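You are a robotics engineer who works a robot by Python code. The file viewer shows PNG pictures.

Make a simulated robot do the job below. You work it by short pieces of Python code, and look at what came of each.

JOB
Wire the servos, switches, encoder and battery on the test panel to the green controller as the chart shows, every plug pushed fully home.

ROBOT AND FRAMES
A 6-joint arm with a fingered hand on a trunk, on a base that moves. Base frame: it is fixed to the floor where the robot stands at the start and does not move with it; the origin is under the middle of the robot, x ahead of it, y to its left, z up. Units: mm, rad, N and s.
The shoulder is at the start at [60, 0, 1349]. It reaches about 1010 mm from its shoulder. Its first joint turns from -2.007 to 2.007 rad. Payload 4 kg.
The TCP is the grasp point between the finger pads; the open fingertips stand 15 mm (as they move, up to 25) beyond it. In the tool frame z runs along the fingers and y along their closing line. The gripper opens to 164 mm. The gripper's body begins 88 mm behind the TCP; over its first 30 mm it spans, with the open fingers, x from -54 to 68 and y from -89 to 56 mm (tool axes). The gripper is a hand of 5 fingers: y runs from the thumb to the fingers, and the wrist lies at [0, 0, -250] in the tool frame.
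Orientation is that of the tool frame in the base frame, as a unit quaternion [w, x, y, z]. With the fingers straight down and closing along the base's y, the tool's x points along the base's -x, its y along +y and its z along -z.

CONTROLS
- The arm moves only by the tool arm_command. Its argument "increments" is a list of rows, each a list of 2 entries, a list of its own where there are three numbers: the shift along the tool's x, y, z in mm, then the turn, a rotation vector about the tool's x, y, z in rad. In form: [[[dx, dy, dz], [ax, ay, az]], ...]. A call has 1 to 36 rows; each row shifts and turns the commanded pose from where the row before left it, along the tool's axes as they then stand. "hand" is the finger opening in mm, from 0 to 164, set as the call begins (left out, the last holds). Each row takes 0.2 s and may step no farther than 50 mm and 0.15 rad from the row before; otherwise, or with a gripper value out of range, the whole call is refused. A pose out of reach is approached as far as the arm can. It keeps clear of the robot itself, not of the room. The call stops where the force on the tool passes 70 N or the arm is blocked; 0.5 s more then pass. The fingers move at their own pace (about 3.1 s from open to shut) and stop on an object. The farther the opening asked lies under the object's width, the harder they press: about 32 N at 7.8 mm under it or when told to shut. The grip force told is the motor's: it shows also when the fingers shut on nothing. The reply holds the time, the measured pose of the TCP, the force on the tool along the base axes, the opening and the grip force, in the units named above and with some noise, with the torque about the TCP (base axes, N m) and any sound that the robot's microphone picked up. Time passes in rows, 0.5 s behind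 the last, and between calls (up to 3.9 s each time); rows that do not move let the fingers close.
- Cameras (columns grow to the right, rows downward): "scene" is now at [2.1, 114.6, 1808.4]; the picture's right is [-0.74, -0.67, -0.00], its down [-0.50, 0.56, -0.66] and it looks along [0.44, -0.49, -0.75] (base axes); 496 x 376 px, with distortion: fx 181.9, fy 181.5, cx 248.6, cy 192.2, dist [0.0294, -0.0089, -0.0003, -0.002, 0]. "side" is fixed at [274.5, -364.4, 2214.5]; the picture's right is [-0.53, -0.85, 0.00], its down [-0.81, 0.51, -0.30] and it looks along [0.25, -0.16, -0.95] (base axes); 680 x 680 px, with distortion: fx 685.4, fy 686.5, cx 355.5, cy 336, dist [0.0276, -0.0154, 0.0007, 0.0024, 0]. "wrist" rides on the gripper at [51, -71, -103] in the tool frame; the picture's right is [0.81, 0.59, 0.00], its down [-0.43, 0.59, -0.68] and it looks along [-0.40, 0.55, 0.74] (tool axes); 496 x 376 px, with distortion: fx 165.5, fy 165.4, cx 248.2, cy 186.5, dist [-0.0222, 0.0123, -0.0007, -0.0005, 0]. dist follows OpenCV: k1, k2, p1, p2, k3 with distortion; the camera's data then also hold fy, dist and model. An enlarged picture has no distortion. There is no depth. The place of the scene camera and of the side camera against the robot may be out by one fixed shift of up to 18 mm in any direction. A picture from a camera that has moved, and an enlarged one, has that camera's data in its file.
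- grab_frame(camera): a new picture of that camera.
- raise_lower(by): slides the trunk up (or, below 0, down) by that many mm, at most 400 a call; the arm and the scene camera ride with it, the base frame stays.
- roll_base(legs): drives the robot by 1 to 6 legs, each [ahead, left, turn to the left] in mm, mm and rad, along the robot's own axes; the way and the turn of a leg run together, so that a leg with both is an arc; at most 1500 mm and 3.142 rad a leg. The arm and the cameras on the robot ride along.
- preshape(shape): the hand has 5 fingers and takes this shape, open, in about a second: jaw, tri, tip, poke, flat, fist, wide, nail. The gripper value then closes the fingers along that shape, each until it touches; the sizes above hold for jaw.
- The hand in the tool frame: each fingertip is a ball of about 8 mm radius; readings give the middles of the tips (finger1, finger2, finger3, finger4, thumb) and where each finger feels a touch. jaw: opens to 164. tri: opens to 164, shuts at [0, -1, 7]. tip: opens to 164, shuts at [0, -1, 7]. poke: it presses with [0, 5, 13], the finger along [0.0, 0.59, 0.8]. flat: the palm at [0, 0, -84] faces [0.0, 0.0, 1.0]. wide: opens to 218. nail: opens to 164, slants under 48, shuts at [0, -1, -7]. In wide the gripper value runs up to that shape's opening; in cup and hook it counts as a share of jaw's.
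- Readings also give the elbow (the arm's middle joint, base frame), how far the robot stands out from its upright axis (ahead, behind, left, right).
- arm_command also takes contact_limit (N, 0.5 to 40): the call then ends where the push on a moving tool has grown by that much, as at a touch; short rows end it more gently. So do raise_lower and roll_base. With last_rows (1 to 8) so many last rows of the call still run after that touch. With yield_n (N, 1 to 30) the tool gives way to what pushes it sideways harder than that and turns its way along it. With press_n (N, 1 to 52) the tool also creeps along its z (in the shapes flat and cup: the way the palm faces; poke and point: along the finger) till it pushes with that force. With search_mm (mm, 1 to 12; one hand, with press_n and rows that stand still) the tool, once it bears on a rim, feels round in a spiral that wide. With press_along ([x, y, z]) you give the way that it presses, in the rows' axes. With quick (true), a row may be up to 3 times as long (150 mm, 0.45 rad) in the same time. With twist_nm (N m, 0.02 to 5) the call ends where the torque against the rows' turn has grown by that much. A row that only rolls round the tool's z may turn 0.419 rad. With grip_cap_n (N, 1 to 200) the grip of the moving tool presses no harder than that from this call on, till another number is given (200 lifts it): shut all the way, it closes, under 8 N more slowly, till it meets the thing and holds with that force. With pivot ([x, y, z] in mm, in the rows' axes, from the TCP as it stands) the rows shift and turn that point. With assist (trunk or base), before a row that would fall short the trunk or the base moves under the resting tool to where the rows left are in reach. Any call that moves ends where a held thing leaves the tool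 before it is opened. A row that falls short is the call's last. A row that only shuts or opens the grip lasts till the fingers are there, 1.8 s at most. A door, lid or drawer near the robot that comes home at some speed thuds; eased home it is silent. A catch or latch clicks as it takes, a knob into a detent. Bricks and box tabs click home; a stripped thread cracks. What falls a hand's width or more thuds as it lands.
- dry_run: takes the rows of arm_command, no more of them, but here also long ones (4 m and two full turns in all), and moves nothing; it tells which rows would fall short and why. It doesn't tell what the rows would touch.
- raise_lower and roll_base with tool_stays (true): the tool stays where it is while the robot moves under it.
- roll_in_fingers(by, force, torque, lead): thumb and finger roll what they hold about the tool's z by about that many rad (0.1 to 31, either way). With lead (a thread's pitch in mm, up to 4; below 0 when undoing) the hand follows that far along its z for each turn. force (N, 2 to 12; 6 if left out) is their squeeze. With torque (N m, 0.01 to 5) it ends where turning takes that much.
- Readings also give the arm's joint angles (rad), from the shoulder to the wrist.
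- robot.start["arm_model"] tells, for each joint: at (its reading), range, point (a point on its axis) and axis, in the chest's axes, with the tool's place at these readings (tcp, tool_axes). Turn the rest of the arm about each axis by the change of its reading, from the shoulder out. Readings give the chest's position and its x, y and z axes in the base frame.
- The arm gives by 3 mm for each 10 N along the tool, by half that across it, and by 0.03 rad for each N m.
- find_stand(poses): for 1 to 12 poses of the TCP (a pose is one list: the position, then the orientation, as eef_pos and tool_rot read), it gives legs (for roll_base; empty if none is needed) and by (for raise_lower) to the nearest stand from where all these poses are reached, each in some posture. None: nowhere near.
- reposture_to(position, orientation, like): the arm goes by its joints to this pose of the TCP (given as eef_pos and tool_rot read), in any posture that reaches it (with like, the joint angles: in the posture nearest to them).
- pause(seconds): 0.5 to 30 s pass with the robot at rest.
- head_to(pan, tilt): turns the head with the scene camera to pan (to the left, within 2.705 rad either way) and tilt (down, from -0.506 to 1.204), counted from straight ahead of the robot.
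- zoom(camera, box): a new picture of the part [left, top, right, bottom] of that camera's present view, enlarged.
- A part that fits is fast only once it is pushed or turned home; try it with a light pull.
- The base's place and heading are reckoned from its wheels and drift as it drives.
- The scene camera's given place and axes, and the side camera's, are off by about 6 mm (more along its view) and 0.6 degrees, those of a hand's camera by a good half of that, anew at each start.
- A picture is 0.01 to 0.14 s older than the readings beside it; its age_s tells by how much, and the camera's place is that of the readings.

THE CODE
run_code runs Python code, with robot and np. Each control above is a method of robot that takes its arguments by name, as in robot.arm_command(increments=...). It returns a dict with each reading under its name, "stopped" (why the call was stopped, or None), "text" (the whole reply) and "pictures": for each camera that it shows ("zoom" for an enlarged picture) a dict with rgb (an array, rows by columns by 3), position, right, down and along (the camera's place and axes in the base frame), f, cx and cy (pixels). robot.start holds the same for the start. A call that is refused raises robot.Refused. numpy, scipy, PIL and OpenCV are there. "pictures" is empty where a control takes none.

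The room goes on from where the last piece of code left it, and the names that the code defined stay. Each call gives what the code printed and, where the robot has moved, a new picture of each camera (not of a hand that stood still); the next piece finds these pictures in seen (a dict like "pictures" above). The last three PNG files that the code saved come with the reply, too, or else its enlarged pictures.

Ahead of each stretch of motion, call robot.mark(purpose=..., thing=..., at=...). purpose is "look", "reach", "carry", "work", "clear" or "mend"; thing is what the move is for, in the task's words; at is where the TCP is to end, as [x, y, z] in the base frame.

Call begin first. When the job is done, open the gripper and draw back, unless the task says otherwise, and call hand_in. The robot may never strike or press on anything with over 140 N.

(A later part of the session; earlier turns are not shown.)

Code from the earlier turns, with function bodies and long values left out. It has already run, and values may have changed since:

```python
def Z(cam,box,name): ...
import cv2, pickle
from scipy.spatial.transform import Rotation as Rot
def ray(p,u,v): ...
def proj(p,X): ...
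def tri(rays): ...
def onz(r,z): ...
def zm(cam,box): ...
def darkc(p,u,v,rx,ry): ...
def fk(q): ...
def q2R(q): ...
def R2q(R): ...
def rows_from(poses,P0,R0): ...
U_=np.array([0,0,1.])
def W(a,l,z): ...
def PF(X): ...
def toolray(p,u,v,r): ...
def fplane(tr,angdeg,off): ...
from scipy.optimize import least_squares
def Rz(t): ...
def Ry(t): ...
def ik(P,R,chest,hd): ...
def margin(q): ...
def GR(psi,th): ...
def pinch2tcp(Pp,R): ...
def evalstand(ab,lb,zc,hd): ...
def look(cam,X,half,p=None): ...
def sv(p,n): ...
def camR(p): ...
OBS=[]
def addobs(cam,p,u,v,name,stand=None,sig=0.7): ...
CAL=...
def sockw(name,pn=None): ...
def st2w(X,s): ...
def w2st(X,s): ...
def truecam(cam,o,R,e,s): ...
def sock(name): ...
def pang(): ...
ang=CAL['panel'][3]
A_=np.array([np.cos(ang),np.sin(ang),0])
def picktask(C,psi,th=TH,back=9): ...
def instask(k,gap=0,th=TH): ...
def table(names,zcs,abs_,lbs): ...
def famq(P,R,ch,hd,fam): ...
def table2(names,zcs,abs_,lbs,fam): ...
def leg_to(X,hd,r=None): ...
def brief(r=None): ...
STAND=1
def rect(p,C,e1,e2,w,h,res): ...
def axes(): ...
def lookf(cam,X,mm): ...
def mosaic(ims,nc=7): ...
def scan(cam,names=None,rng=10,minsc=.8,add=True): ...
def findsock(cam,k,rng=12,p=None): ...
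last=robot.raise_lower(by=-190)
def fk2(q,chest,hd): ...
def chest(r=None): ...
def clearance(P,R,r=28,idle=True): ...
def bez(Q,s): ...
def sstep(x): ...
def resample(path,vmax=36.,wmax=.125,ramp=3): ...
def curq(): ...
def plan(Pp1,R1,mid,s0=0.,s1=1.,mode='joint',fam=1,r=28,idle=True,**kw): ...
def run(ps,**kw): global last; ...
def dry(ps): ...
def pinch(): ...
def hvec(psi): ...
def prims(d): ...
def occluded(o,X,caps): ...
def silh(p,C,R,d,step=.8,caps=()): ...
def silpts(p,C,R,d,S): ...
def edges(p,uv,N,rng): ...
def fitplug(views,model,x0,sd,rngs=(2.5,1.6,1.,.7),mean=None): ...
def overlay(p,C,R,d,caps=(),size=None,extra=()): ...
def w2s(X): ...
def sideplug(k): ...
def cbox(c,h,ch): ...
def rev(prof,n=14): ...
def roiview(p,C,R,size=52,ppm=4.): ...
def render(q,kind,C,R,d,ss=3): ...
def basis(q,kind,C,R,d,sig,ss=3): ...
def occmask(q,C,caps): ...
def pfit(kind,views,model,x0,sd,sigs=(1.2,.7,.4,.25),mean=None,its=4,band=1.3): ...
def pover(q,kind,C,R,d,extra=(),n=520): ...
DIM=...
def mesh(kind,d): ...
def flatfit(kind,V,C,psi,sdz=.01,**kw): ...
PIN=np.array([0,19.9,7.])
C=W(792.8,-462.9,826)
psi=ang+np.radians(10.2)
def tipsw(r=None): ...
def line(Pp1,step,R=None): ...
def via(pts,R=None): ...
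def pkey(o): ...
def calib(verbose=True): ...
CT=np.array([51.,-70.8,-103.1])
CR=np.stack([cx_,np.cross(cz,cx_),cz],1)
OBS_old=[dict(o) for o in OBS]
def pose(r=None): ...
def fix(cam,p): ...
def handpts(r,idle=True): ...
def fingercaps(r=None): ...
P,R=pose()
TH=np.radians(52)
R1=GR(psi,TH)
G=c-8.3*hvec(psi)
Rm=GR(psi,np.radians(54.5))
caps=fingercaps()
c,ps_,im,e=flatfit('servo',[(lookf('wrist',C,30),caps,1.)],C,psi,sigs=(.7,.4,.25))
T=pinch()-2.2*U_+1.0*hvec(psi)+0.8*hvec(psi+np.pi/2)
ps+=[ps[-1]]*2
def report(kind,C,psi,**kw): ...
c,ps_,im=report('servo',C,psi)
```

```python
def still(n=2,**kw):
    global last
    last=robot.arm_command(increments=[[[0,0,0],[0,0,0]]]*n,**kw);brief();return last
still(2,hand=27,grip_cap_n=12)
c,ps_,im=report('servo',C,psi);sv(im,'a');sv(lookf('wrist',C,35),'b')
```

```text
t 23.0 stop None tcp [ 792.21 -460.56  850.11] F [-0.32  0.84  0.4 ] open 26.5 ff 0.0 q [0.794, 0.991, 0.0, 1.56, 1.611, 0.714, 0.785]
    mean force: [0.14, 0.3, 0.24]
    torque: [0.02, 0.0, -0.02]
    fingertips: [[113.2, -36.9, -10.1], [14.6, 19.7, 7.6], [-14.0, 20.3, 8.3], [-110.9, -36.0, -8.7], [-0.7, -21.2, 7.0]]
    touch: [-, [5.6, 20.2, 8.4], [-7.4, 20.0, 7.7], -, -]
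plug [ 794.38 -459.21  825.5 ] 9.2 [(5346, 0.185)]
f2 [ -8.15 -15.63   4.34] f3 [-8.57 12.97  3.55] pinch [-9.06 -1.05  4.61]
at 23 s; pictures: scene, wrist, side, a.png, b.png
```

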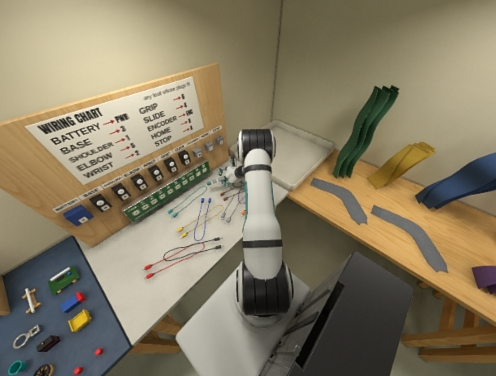

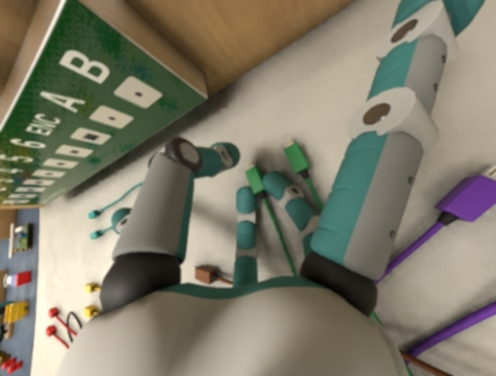

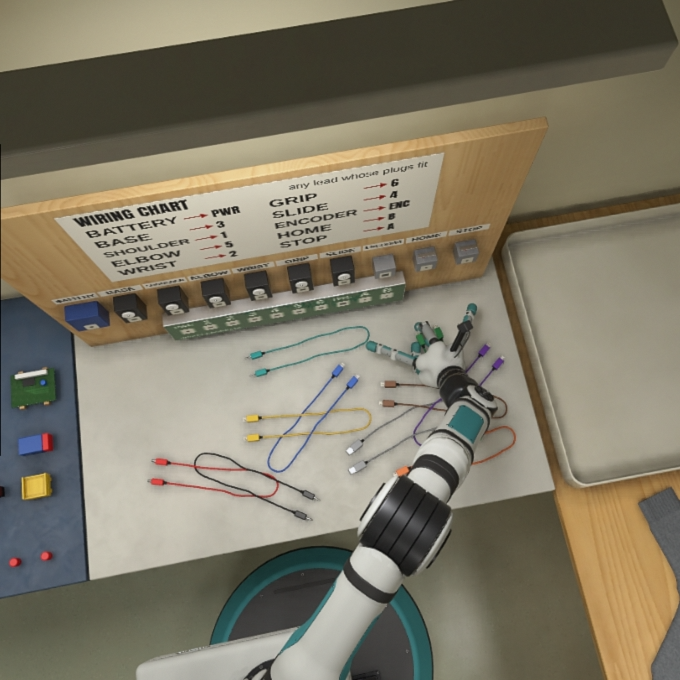

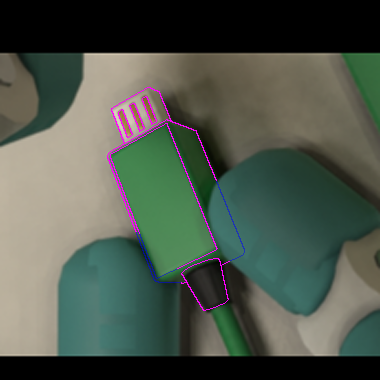

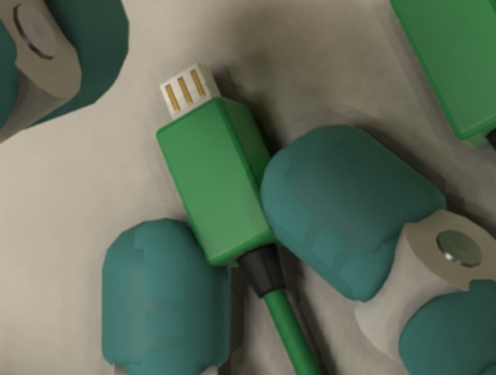

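```python
still(3,hand=0,grip_cap_n=12)
c,ps_,im=report('servo',C,psi);sv(im,'a');sv(lookf('wrist',C,35),'b');sv(lookf('scene',C,50),'c')
```

```text
t 25.6 stop None tcp [ 791.94 -460.6   849.91] F [-0.47  0.67  0.3 ] open 13.2 ff 11.9 q [0.794, 0.991, 0.0, 1.56, 1.611, 0.714, 0.787]
    mean force: [-0.14, -0.04, 0.05]
    torque: [0.0, 0.02, 0.03]
    fingertips: [[99.6, -31.9, 0.4], [12.9, 10.4, 4.0], [-12.3, 9.1, 3.2], [-91.9, -30.1, 4.2], [0.0, 3.0, 0.3]]
    touch: [-, [7.3, 10.0, 4.3], [-6.0, 10.1, 4.0], -, [0.0, 7.6, 4.2]]
plug [ 792.36 -461.32  825.5 ] 11.2 [(2072, 0.31)]
f2 [ -3.68 -12.02  13.69] f3 [-3.16 13.17 15.31] pinch [-6.97  0.96  4.41]
at 26 s; pictures: scene, wrist, side, a.png, b.png, c.png
```

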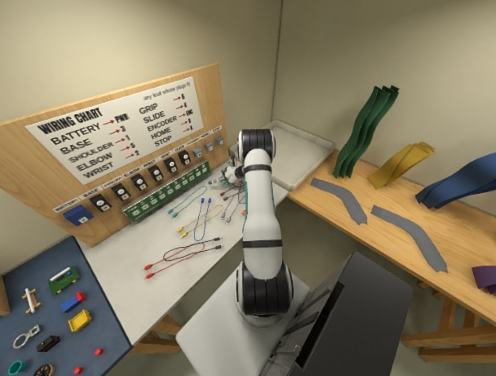

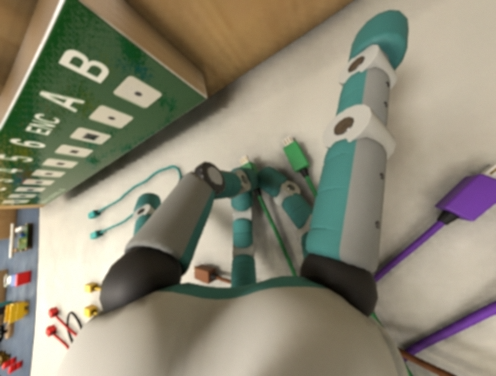

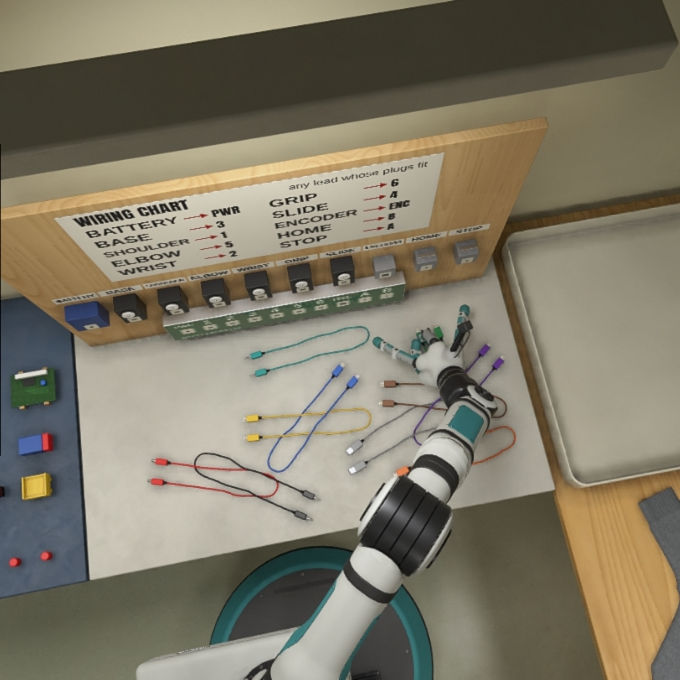

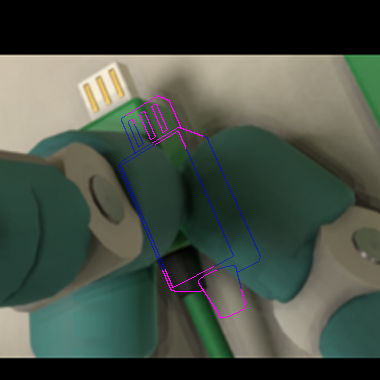

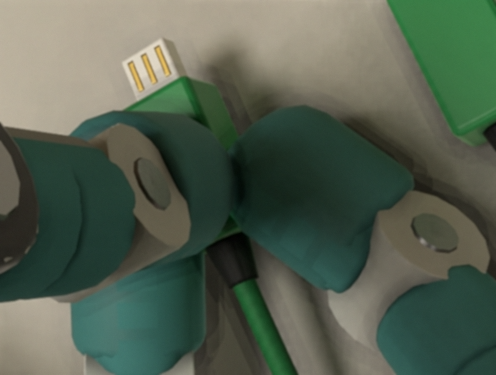

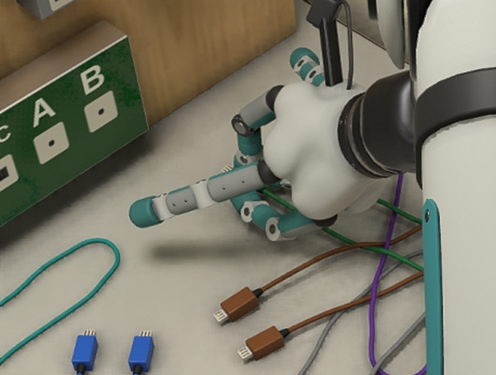

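```python
def Rx(t):c,s=np.cos(t),np.sin(t);return np.array([[1,0,0],[0,c,-s],[0,s,c]])
def plugR(th):
    "plug axes in the tool frame for a hold of slant th"
    return GR(0,th).T
def handfit(kind,x0=None,sd=(.7,3,3,.08,.12,.08),cams=('wrist',),**kw):
    "x: body centre in the tool frame, then roll, slant, yaw"
    P,R=pose();caps=fingercaps()
    x0=np.array([0,8,13,0,TH,0] if x0 is None else x0,float)
    m=lambda x:(P+R@x[:3],R@plugR(x[4])@Rz(x[5])@Rx(x[3]),DIM[kind])
    V=[(lookf(c_,m(x0)[0]+m(x0)[1][:,0]*5,28),caps,1. if c_=='wrist' else .5) for c_ in cams]
    x,e,s,Qs=pfit(kind,V,m,x0,sd,**kw)
    print('hold: centre',x[:3],'roll,slant,yaw',np.degrees(x[3:]),'sd',s[:3],np.degrees(s[3:]),e)
    return x,m(x),np.hstack([pover(q,kind,*m(x)) for q in Qs])
x,m_,im=handfit('servo',[0,7,13,0,TH,0]);sv(im,'a')
```

```text
hold: centre [ 0.39  7.74 11.44] roll,slant,yaw [-1.52 49.05 -0.89] sd [0.1  0.16 0.26] [0.8  0.73 0.34] [(1763, 0.138)]
at 26 s; pictures: a.png
```

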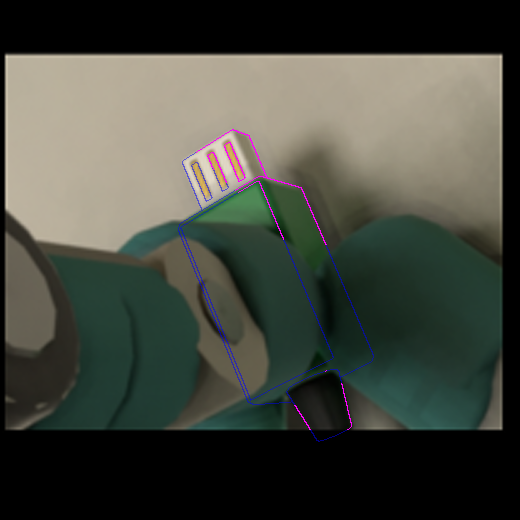

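```python
robot.mark(purpose='mend',thing='green servo lead, first plug',at=(pose()[0]+60*U_).tolist())
still(3,hand=42)
run(plan(pinch()+58*U_-8*hvec(psi),pose()[1],[],mode='slerp',vmax=25,ramp=2))
last=robot.preshape(shape='jaw');brief()
c,ps_,im=report('servo',C,psi,sigs=(1.5,1.,.5,.25));sv(im,'a')
```

```text
t 27.7 stop None tcp [ 793.72 -459.91  853.14] F [2.55 0.34 8.  ] open 45.6 ff 0.1 q [0.792, 0.986, 0.0, 1.559, 1.606, 0.71, 0.794]
    mean force: [1.26, -0.02, 3.22]
    torque: [0.01, 0.19, 0.03]
    fingertips: [[107.9, -35.3, -5.2], [20.0, 25.9, 7.1], [-19.4, 25.2, 7.3], [-108.9, -35.0, -7.3], [0.0, -28.2, 7.2]]
    touch: [-, [28.2, 45.9, -3.6], [-29.0, 46.2, -2.4], -, -]
plan: 5 rows, margin 0.69 (end 0.69), max dq 0.00, table 0.9 (mid 6.7), panel 59.2, pitch 0..0, q end [0.81 0.86 0.   1.62 1.52 0.72 0.9 ]
t 29.2 stop None tcp [ 785.1  -462.02  907.66] F [ 0.57  0.75 -0.4 ] open 41.9 ff 0.0 q [0.805, 0.859, 0.0, 1.628, 1.527, 0.717, 0.885]
    torque: [0.01, 0.02, -0.02]
    fingertips: [[107.9, -35.3, -5.2], [17.5, 24.1, 6.2], [-17.3, 24.0, 7.0], [-108.9, -35.0, -7.3], [0.0, -28.2, 7.2]]
t 30.1 stop None tcp [ 785.15 -462.05  907.51] F [-0.29  0.75  0.  ] open 156.1 ff 0.1 q [0.805, 0.859, 0.0, 1.627, 1.527, 0.717, 0.885]
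    torque: [0.03, 0.0, 0.0]
    fingertips: [[87.5, -27.8, 6.7], [51.6, 71.6, 6.6], [-51.1, 71.8, 6.9], [-87.3, -27.5, 6.6], [-0.6, -89.2, 7.2]]
plug [ 796.86 -461.28  825.5 ] 6.0 [(6812, 0.193)]
f2 [-46.56 -53.87  21.44] f3 [-54.32  48.54  21.28] pinch [-18.45  -0.03  62.02]
at 30 s; pictures: scene, wrist, side, a.png
```

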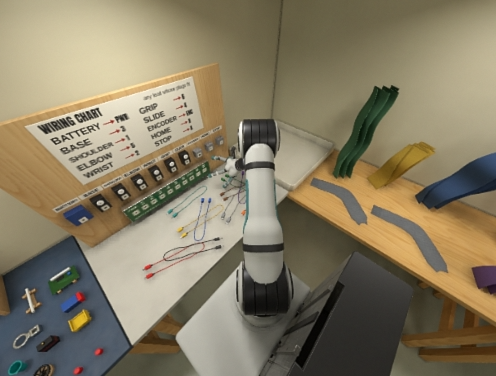

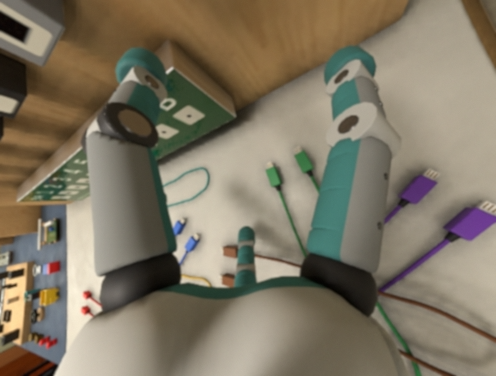

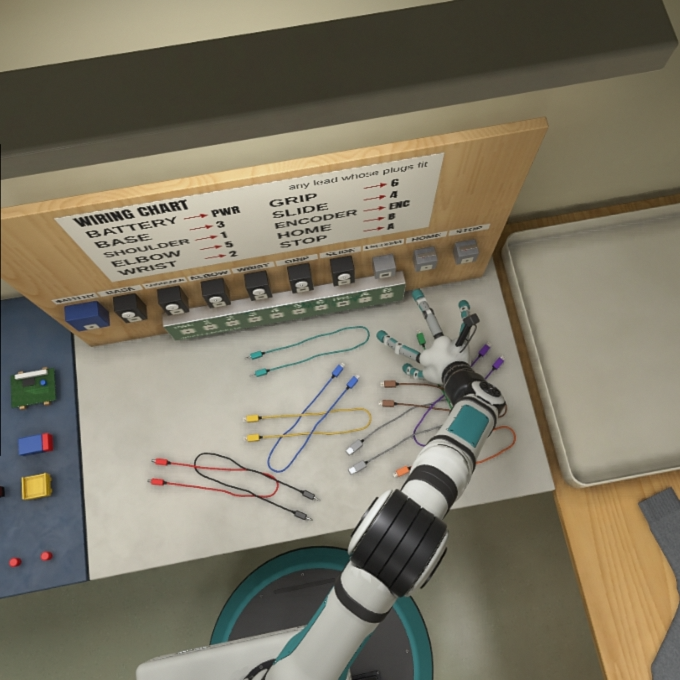

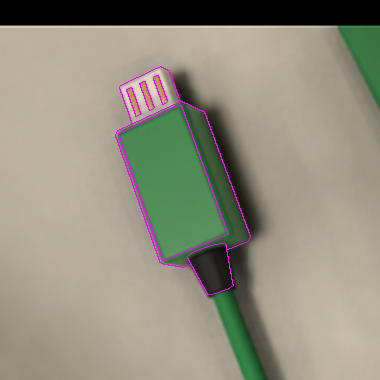

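```python
TH=np.radians(50)
C,psi=c.copy(),ps_
R1=GR(psi,TH);G=C-8.3*hvec(psi);G[2]=830.0
p0=pinch();T=G+11*U_
ps=[(p0+(T-p0)*s-R1@PIN,R1) for s in (0.03,.09,.17,.27,.38,.5,.62,.73,.83,.92,.98,1)]
robot.mark(purpose='reach',thing='green servo lead, first plug',at=(G-R1@PIN).tolist())
run(ps,hand=38)
c,ps_,im=report('servo',C,psi);sv(im,'a')
```

```text
t 33.0 stop None tcp [ 795.35 -461.43  860.53] F [0.09 0.04 0.2 ] open 39.5 ff 0.0 q [0.768, 0.942, 0.0, 1.6, 1.649, 0.63, 0.822]
    torque: [-0.01, -0.01, 0.06]
    fingertips: [[21.5, -7.3, 4.9], [13.0, 18.1, 4.6], [-12.8, 17.7, 5.5], [-21.8, -7.1, 5.4], [0.5, -25.8, 6.0]]
plug [ 796.36 -460.7   825.5 ] 5.5 [(3586, 0.166)]
f2 [ -9.02 -13.72  18.19] f3 [-8.35 12.09 17.93] pinch [-8.47 -0.71 15.28]
at 33 s; pictures: scene, wrist, side, a.png
```

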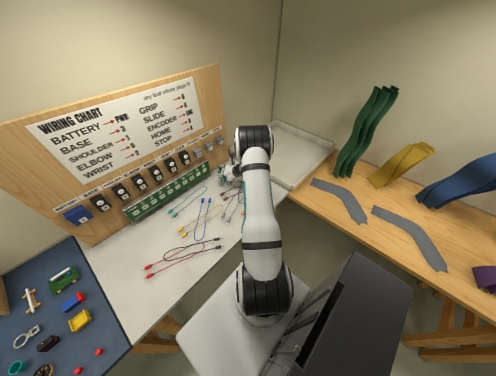

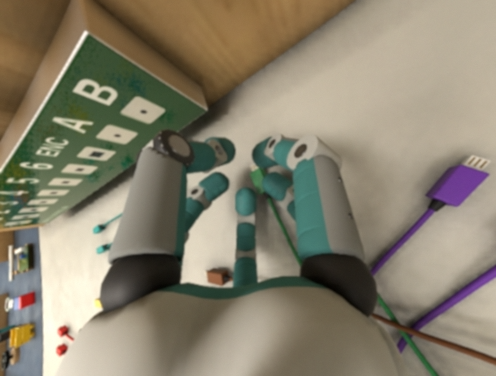

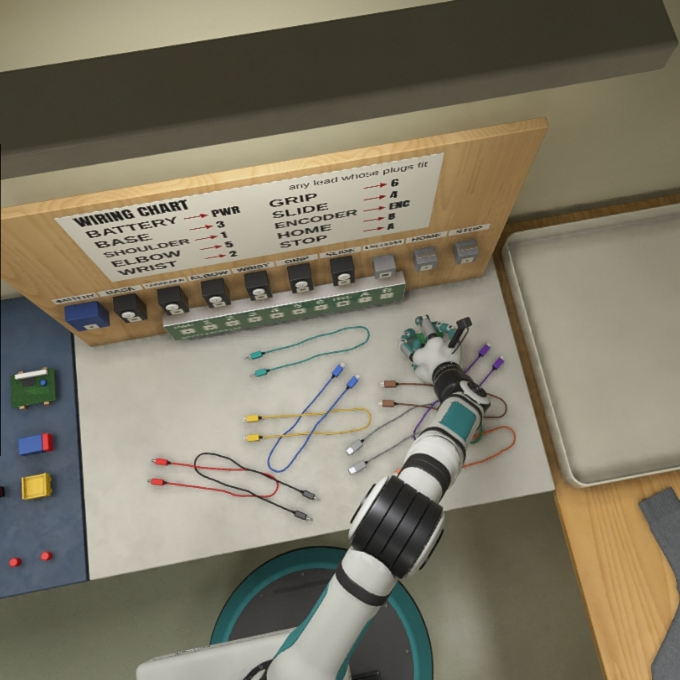

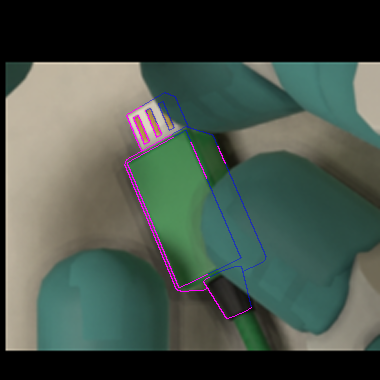

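```python
still(1)
t=np.array(last['fingertips'])
if t[1,0]-t[2,0]>30.5:
    c,ps_,im=report('servo',C,psi)
    G=c-8.3*hvec(psi);G[2]=829.6
    ps=via([(G+5*U_,3.5),(G,2.5)],R1);ps+=[ps[-1]]
    run(ps)
    c,ps_,im=report('servo',C,psi);sv(im,'a')
```

```text
t 33.4 stop None tcp [ 795.38 -461.43  860.73] F [-0.39 -0.37  0.  ] open 38.5 ff 0.1 q [0.768, 0.942, 0.0, 1.6, 1.649, 0.628, 0.822]
    mean force: [-0.32, -0.17, 0.19]
    torque: [-0.03, 0.02, -0.01]
    fingertips: [[23.8, -8.3, 5.9], [14.5, 20.5, 6.5], [-14.7, 20.0, 6.5], [-24.4, -7.9, 5.4], [-0.1, -26.8, 5.6]]
at 33 s; pictures: scene, wrist, side
```

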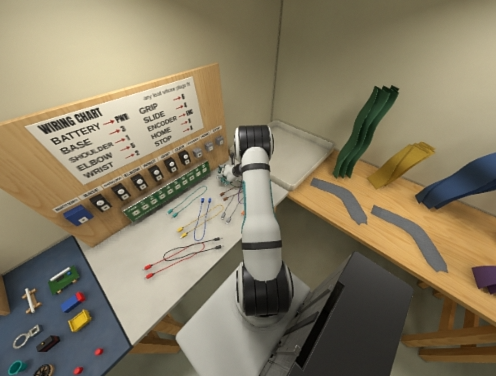

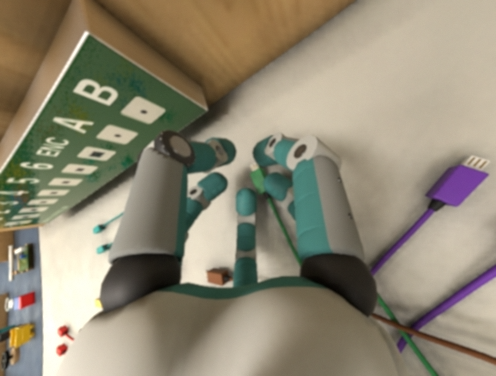

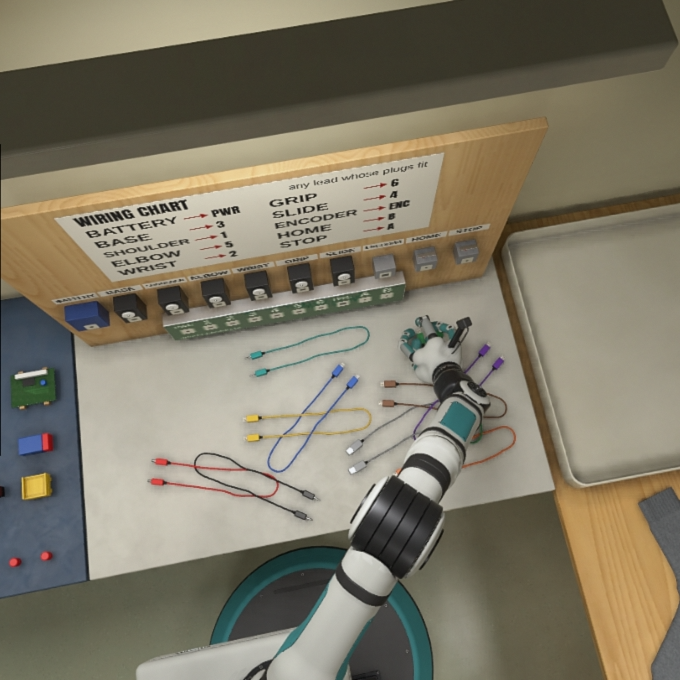

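```python
c,ps_,im=report('servo',C,psi)
G=c-8.3*hvec(psi);G[2]=829.6
ps=via([(G+8*U_,1.6),(G,2.7)],R1)
run(ps)
c,ps_,im=report('servo',C,psi);sv(im,'a')
```

```text
plug [ 796.39 -460.78  825.5 ] 5.7 [(4964, 0.174)]
f2 [ -9.12 -15.1   15.33] f3 [-8.99 14.1  15.7 ] pinch [-8.45 -0.6  15.47]
t 35.1 stop None tcp [ 796.14 -462.23  850.59] F [0.47 0.18 0.5 ] open 37.1 ff 0.1 q [0.768, 0.965, 0.0, 1.59, 1.669, 0.63, 0.799]
    torque: [0.01, 0.03, 0.02]
    fingertips: [[25.7, -7.9, 7.3], [14.9, 22.6, 5.8], [-15.6, 21.7, 6.0], [-25.0, -8.4, 6.9], [0.9, -27.0, 7.0]]
    touch: [-, [25.4, 41.9, -1.2], [-25.2, 41.9, -1.6], -, -]
plug [ 797.48 -461.3   825.5 ] 5.3 [(6086, 0.195)]
f2 [-11.25 -15.83   4.02] f3 [-10.93  14.68   4.59] pinch [-8.8  -0.9   5.33]
at 35 s; pictures: scene, wrist, side, a.png
```

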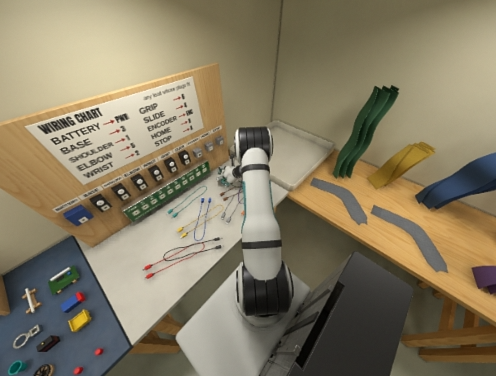

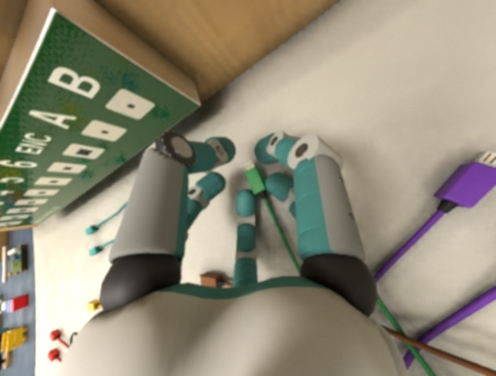

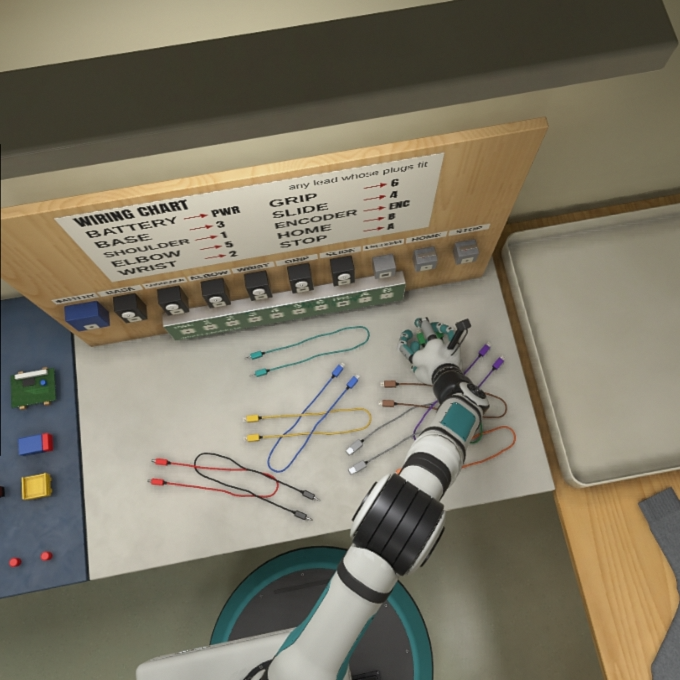

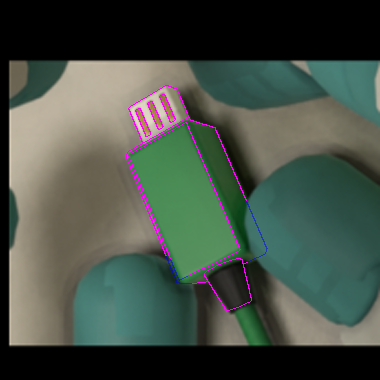

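```python
run(via([(pinch()+1.5*hvec(psi)-1.6*U_+0.6*hvec(psi+np.pi/2),3)],R1))
still(3,hand=0,grip_cap_n=12)
x,m_,im=handfit('servo',[0,7.7,11.4,0,TH,0]);sv(im,'a');sv(lookf('wrist',C,35),'b');sv(lookf('scene',C,50),'c')
```

```text
t 35.7 stop None tcp [ 796.94 -461.32  849.31] F [-0.6  -0.66  2.7 ] open 36.8 ff 0.1 q [0.764, 0.967, 0.0, 1.588, 1.665, 0.625, 0.805]
    torque: [0.04, 0.09, 0.02]
    fingertips: [[25.7, -7.9, 7.3], [16.4, 21.0, 6.8], [-16.3, 21.0, 7.6], [-25.0, -8.4, 6.9], [0.9, -27.0, 7.0]]
    touch: [-, [25.8, 41.1, -1.8], [-24.9, 41.1, -2.2], -, -]
t 38.2 stop None tcp [ 796.84 -459.68  849.64] F [-0.78  0.34 -0.6 ] open 6.2 ff 11.7 q [0.763, 0.969, 0.0, 1.587, 1.67, 0.627, 0.801]
    mean force: [-0.44, -0.08, 0.29]
    torque: [-0.01, 0.0, -0.02]
    fingertips: [[6.2, 3.3, 6.9], [12.3, 13.4, 4.7], [-12.5, 13.2, 4.9], [-6.0, 1.9, 7.9], [0.1, -6.9, 6.1]]
    touch: [-, [7.4, 11.0, 5.4], [-7.7, 10.8, 4.8], -, -]
hold: centre [ 0.32 11.14  9.18] roll,slant,yaw [-2.33 53.05  1.78] sd [0.36 0.23 0.26] [3.1  1.05 1.45] [(672, 0.151)]
at 43 s; pictures: scene, wrist, side, a.png, b.png, c.png
```

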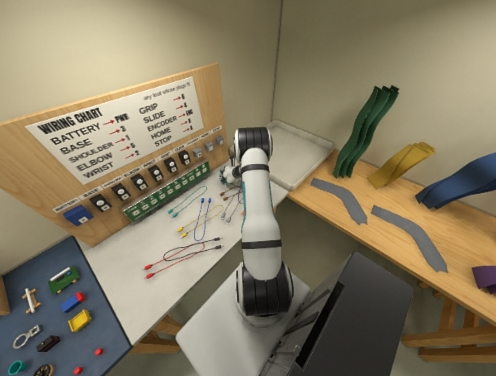

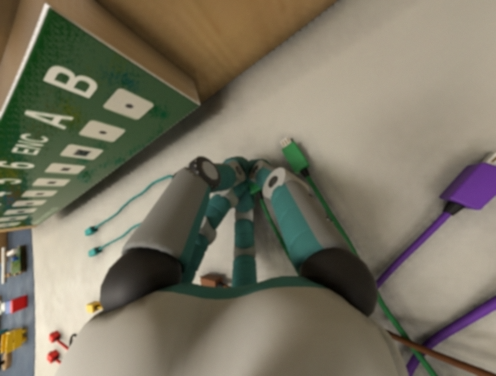

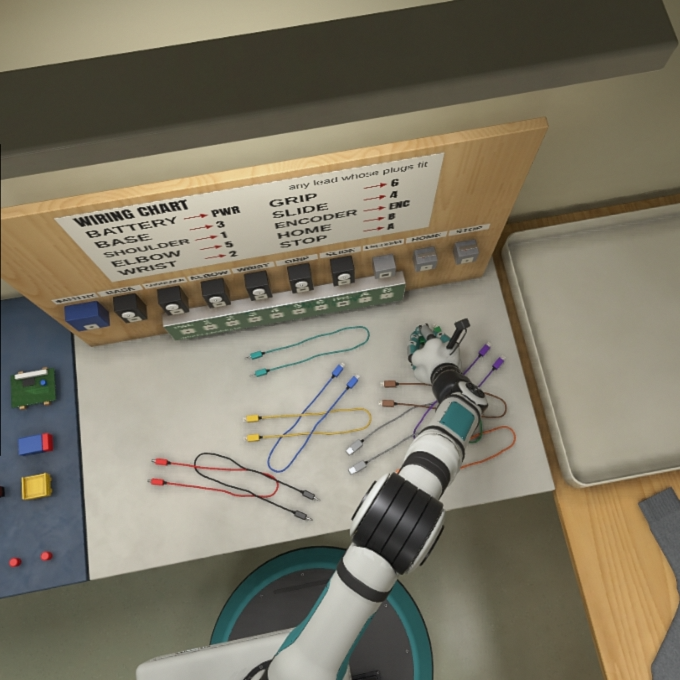

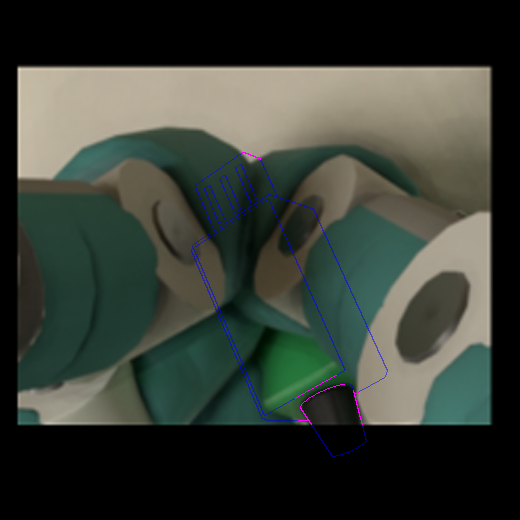

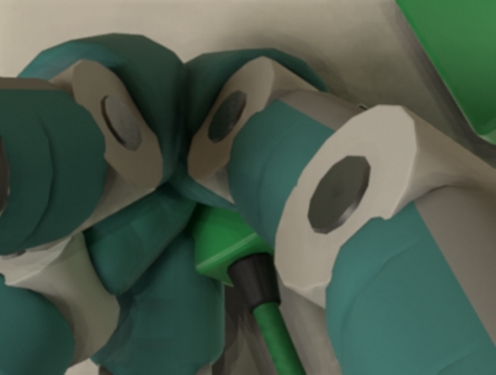

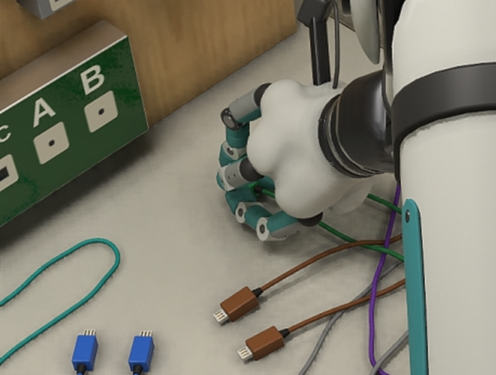

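```python
sv(np.hstack([cv2.resize(lookf('scene',C+8*U_,25)['rgb'],None,fx=1.8,fy=1.8,interpolation=cv2.INTER_CUBIC)[:676],lookf('side',C+8*U_,35)['rgb'][:676]]),'a')
sv(lookf('wrist',C,30),'b')
```

```text
Traceback (most recent call last):
  File "code44", line 2, in <module>
    sv(np.hstack([cv2.resize(lookf('scene',C+8*U_,25)['rgb'],None,fx=1.8,fy=1.8,interpolation=cv2.INTER_CUBIC)[:676],lookf('side',C+8*U_,35)['rgb'][:676]]),'a')
       ~~~~~~~~~^^^^^^^^^^^^^^^^^^^^^^^^^^^^^^^^^^^^^^^^^^^^^^^^^^^^^^^^^^^^^^^^^^^^^^^^^^^^^^^^^^^^^^^^^^^^^^^^^^^^^^^^^^^^^^^^^^^^^^^^^^^^^^^^^^^^^^^^^^^
ValueError: all the input array dimensions except for the concatenation axis must match exactly, but along dimension 0, the array at index 0 has size 675 and the array at index 1 has size 676
at 45 s; pictures: 329_zoom.png, 331_zoom.png
```

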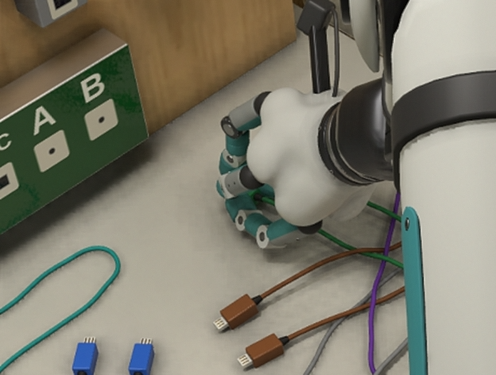

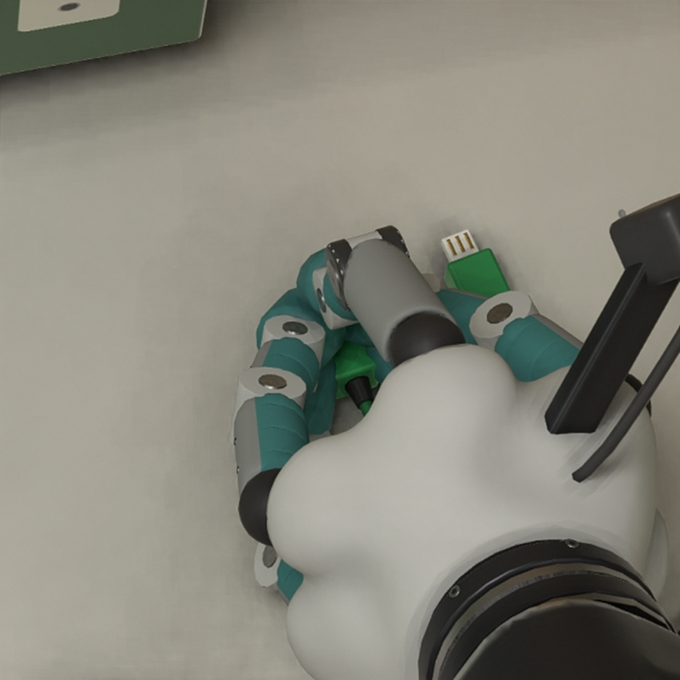

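```python
def hcat(ims,h=520): return np.hstack([cv2.resize(i,(int(round(i.shape[1]*h/i.shape[0])),h),interpolation=cv2.INTER_CUBIC) for i in [x['rgb'] if isinstance(x,dict) else x for x in ims]])
P,R=pose();X=P+R@np.array([0,14,0]);pw=lookf('wrist',X,22);psd=lookf('side',X,18)
sv(hcat([pw,psd],680),'b');print(pw['rgb'].shape,psd['rgb'].shape)
```

```text
(375, 496, 3) (680, 680, 3)
at 48 s; pictures: b.png
```

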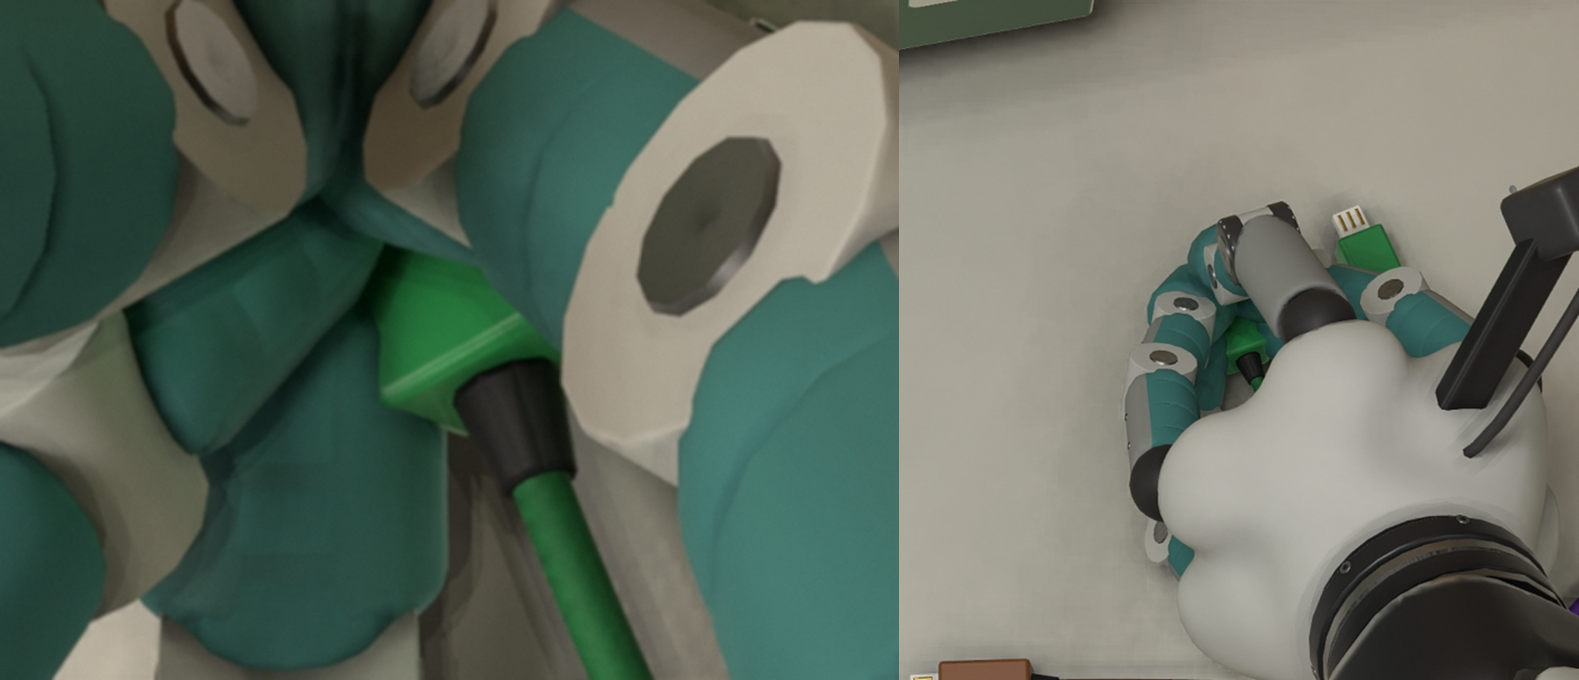

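```python
def ptfit(obs,x0,sd):
    P,R=pose();x0=np.array(x0,float)
    def res(x):
        Rp=R@plugR(x[4])@Rz(x[5])@Rx(x[3]);C_=P+R@x[:3]
        return np.concatenate([(proj(p,C_+Rp@np.array(X))-uv)/p['f']*np.linalg.norm(C_-p['position'])/s for p,X,uv,s in obs]+[(x-x0)/np.array(sd)])
    s=least_squares(res,x0);print(s.x[:3],np.degrees(s.x[3:]),s.fun);return s.x
k=680/375
x=ptfit([(pw,(-11.7,6.2,5.2),np.array([383,397])/k,.3),(pw,(-18.6,0,0),np.array([541,480])/k,.3),(pw,(-11.7,6.2,-5.2),np.array([466,436])/k,.3),(pw,(-3,6.2,5.2),np.array([378,280])/k,3),
 (psd,(-11.7,6.2,5.2),np.array([328,352]),1),(psd,(-18.6,0,0),np.array([357,379]),1),(psd,(-11.7,-6.2,5.2),np.array([365,334]),1),(psd,(-11.7,6.2,-5.2),np.array([337,376]),1)],[0,13,12,0,1.2,0],[1,5,5,.1,.5,.1])
P,R=pose();Rp=R@plugR(x[4])@Rz(x[5])@Rx(x[3]);C_=P+R@x[:3];print('nose',PF(C_+Rp@[20,0,-2]),'front bottom',PF(C_+Rp@[12,0,-5.5]))
print((tipsw()-C_)@Rp)
```

```text
[ 1.14 13.62 10.1 ] [-0.41 66.74  0.68] [-0.11  0.61 -0.19 -0.67  0.67  0.65 -0.63 -0.03 -0.53 -0.38  0.11 -1.05  1.46  0.78 -2.74 -1.11  1.14  0.12 -0.38 -0.07 -0.07  0.12]
nose [ 814.41 -458.76  825.04] front bottom [ 805.8  -459.79  823.99]
[[  1.07  -5.15  10.71]
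 [ -5.01 -11.12   2.25]
 [ -4.45  13.67   2.53]
 [  2.69   7.02  11.68]
 [  4.44   0.84  20.44]]
at 48 s; pictures: none, as the robot has not moved
```

```python
def holdR(x): return plugR(x[4])@Rz(x[5])@Rx(x[3])
def nosetool(x,kind): return x[:3]+holdR(x)@np.array([12+DIM[kind][4],0,0])
def inspose(k,x,kind,gap,off=(0,0),dpitch=0):
    "tool pose that puts the nose tip gap mm before socket k; off = (left, up)"
    a,l=axes();R=Rz(pang())@Ry(-dpitch)@holdR(x).T
    return sock(k)-gap*a+off[0]*l+off[1]*U_-R@nosetool(x,kind),R
HX=x.copy();HX[0]=.6;HX[3]=0;HX[5]=0
P1,R1=inspose('6',HX,'servo',14)
T=P1+R1@PIN;p0=pinch()
ps=plan(T,R1,[p0+85*U_-10*A_,T-60*A_+25*U_],s0=.12,s1=.9,mode='head',r=14,idle=False,vmax=28)
if dry(ps):
    robot.mark(purpose='carry',thing='green servo lead to controller socket 6',at=inspose('6',HX,'servo',-8)[0].tolist())
    run(ps)
P,R=pose();X=P+R@np.array([0,14,4]);pw=lookf('wrist',X,24);psd=lookf('side',X,18);psc=lookf('scene',X,18)
sv(hcat([pw,psd],680),'a');sv(hcat([psc],750),'b')
```

```text
plan: 12 rows, margin 0.21 (end 0.21), max dq 0.02, table 3.3 (mid 26.4), panel 17.9, pitch 0..17, q end [0.4  0.79 0.   2.   2.65 0.85 0.18]
every row is in reach
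t 53.0 stop None tcp [ 844.61 -263.01  910.6 ] F [-0.65  0.29  0.2 ] open 6.1 ff 11.6 q [0.396, 0.796, 0.0, 1.995, 2.655, 0.843, 0.173]
    torque: [0.02, 0.0, 0.03]
    fingertips: [[6.2, 3.3, 6.9], [12.3, 13.4, 4.7], [-12.5, 13.2, 4.9], [-6.0, 1.9, 7.9], [0.1, -6.9, 6.1]]
    touch: [-, [8.3, 11.2, 4.4], [-8.0, 11.0, 4.5], -, -]
at 56 s; pictures: scene, wrist, side, a.png, b.png
```

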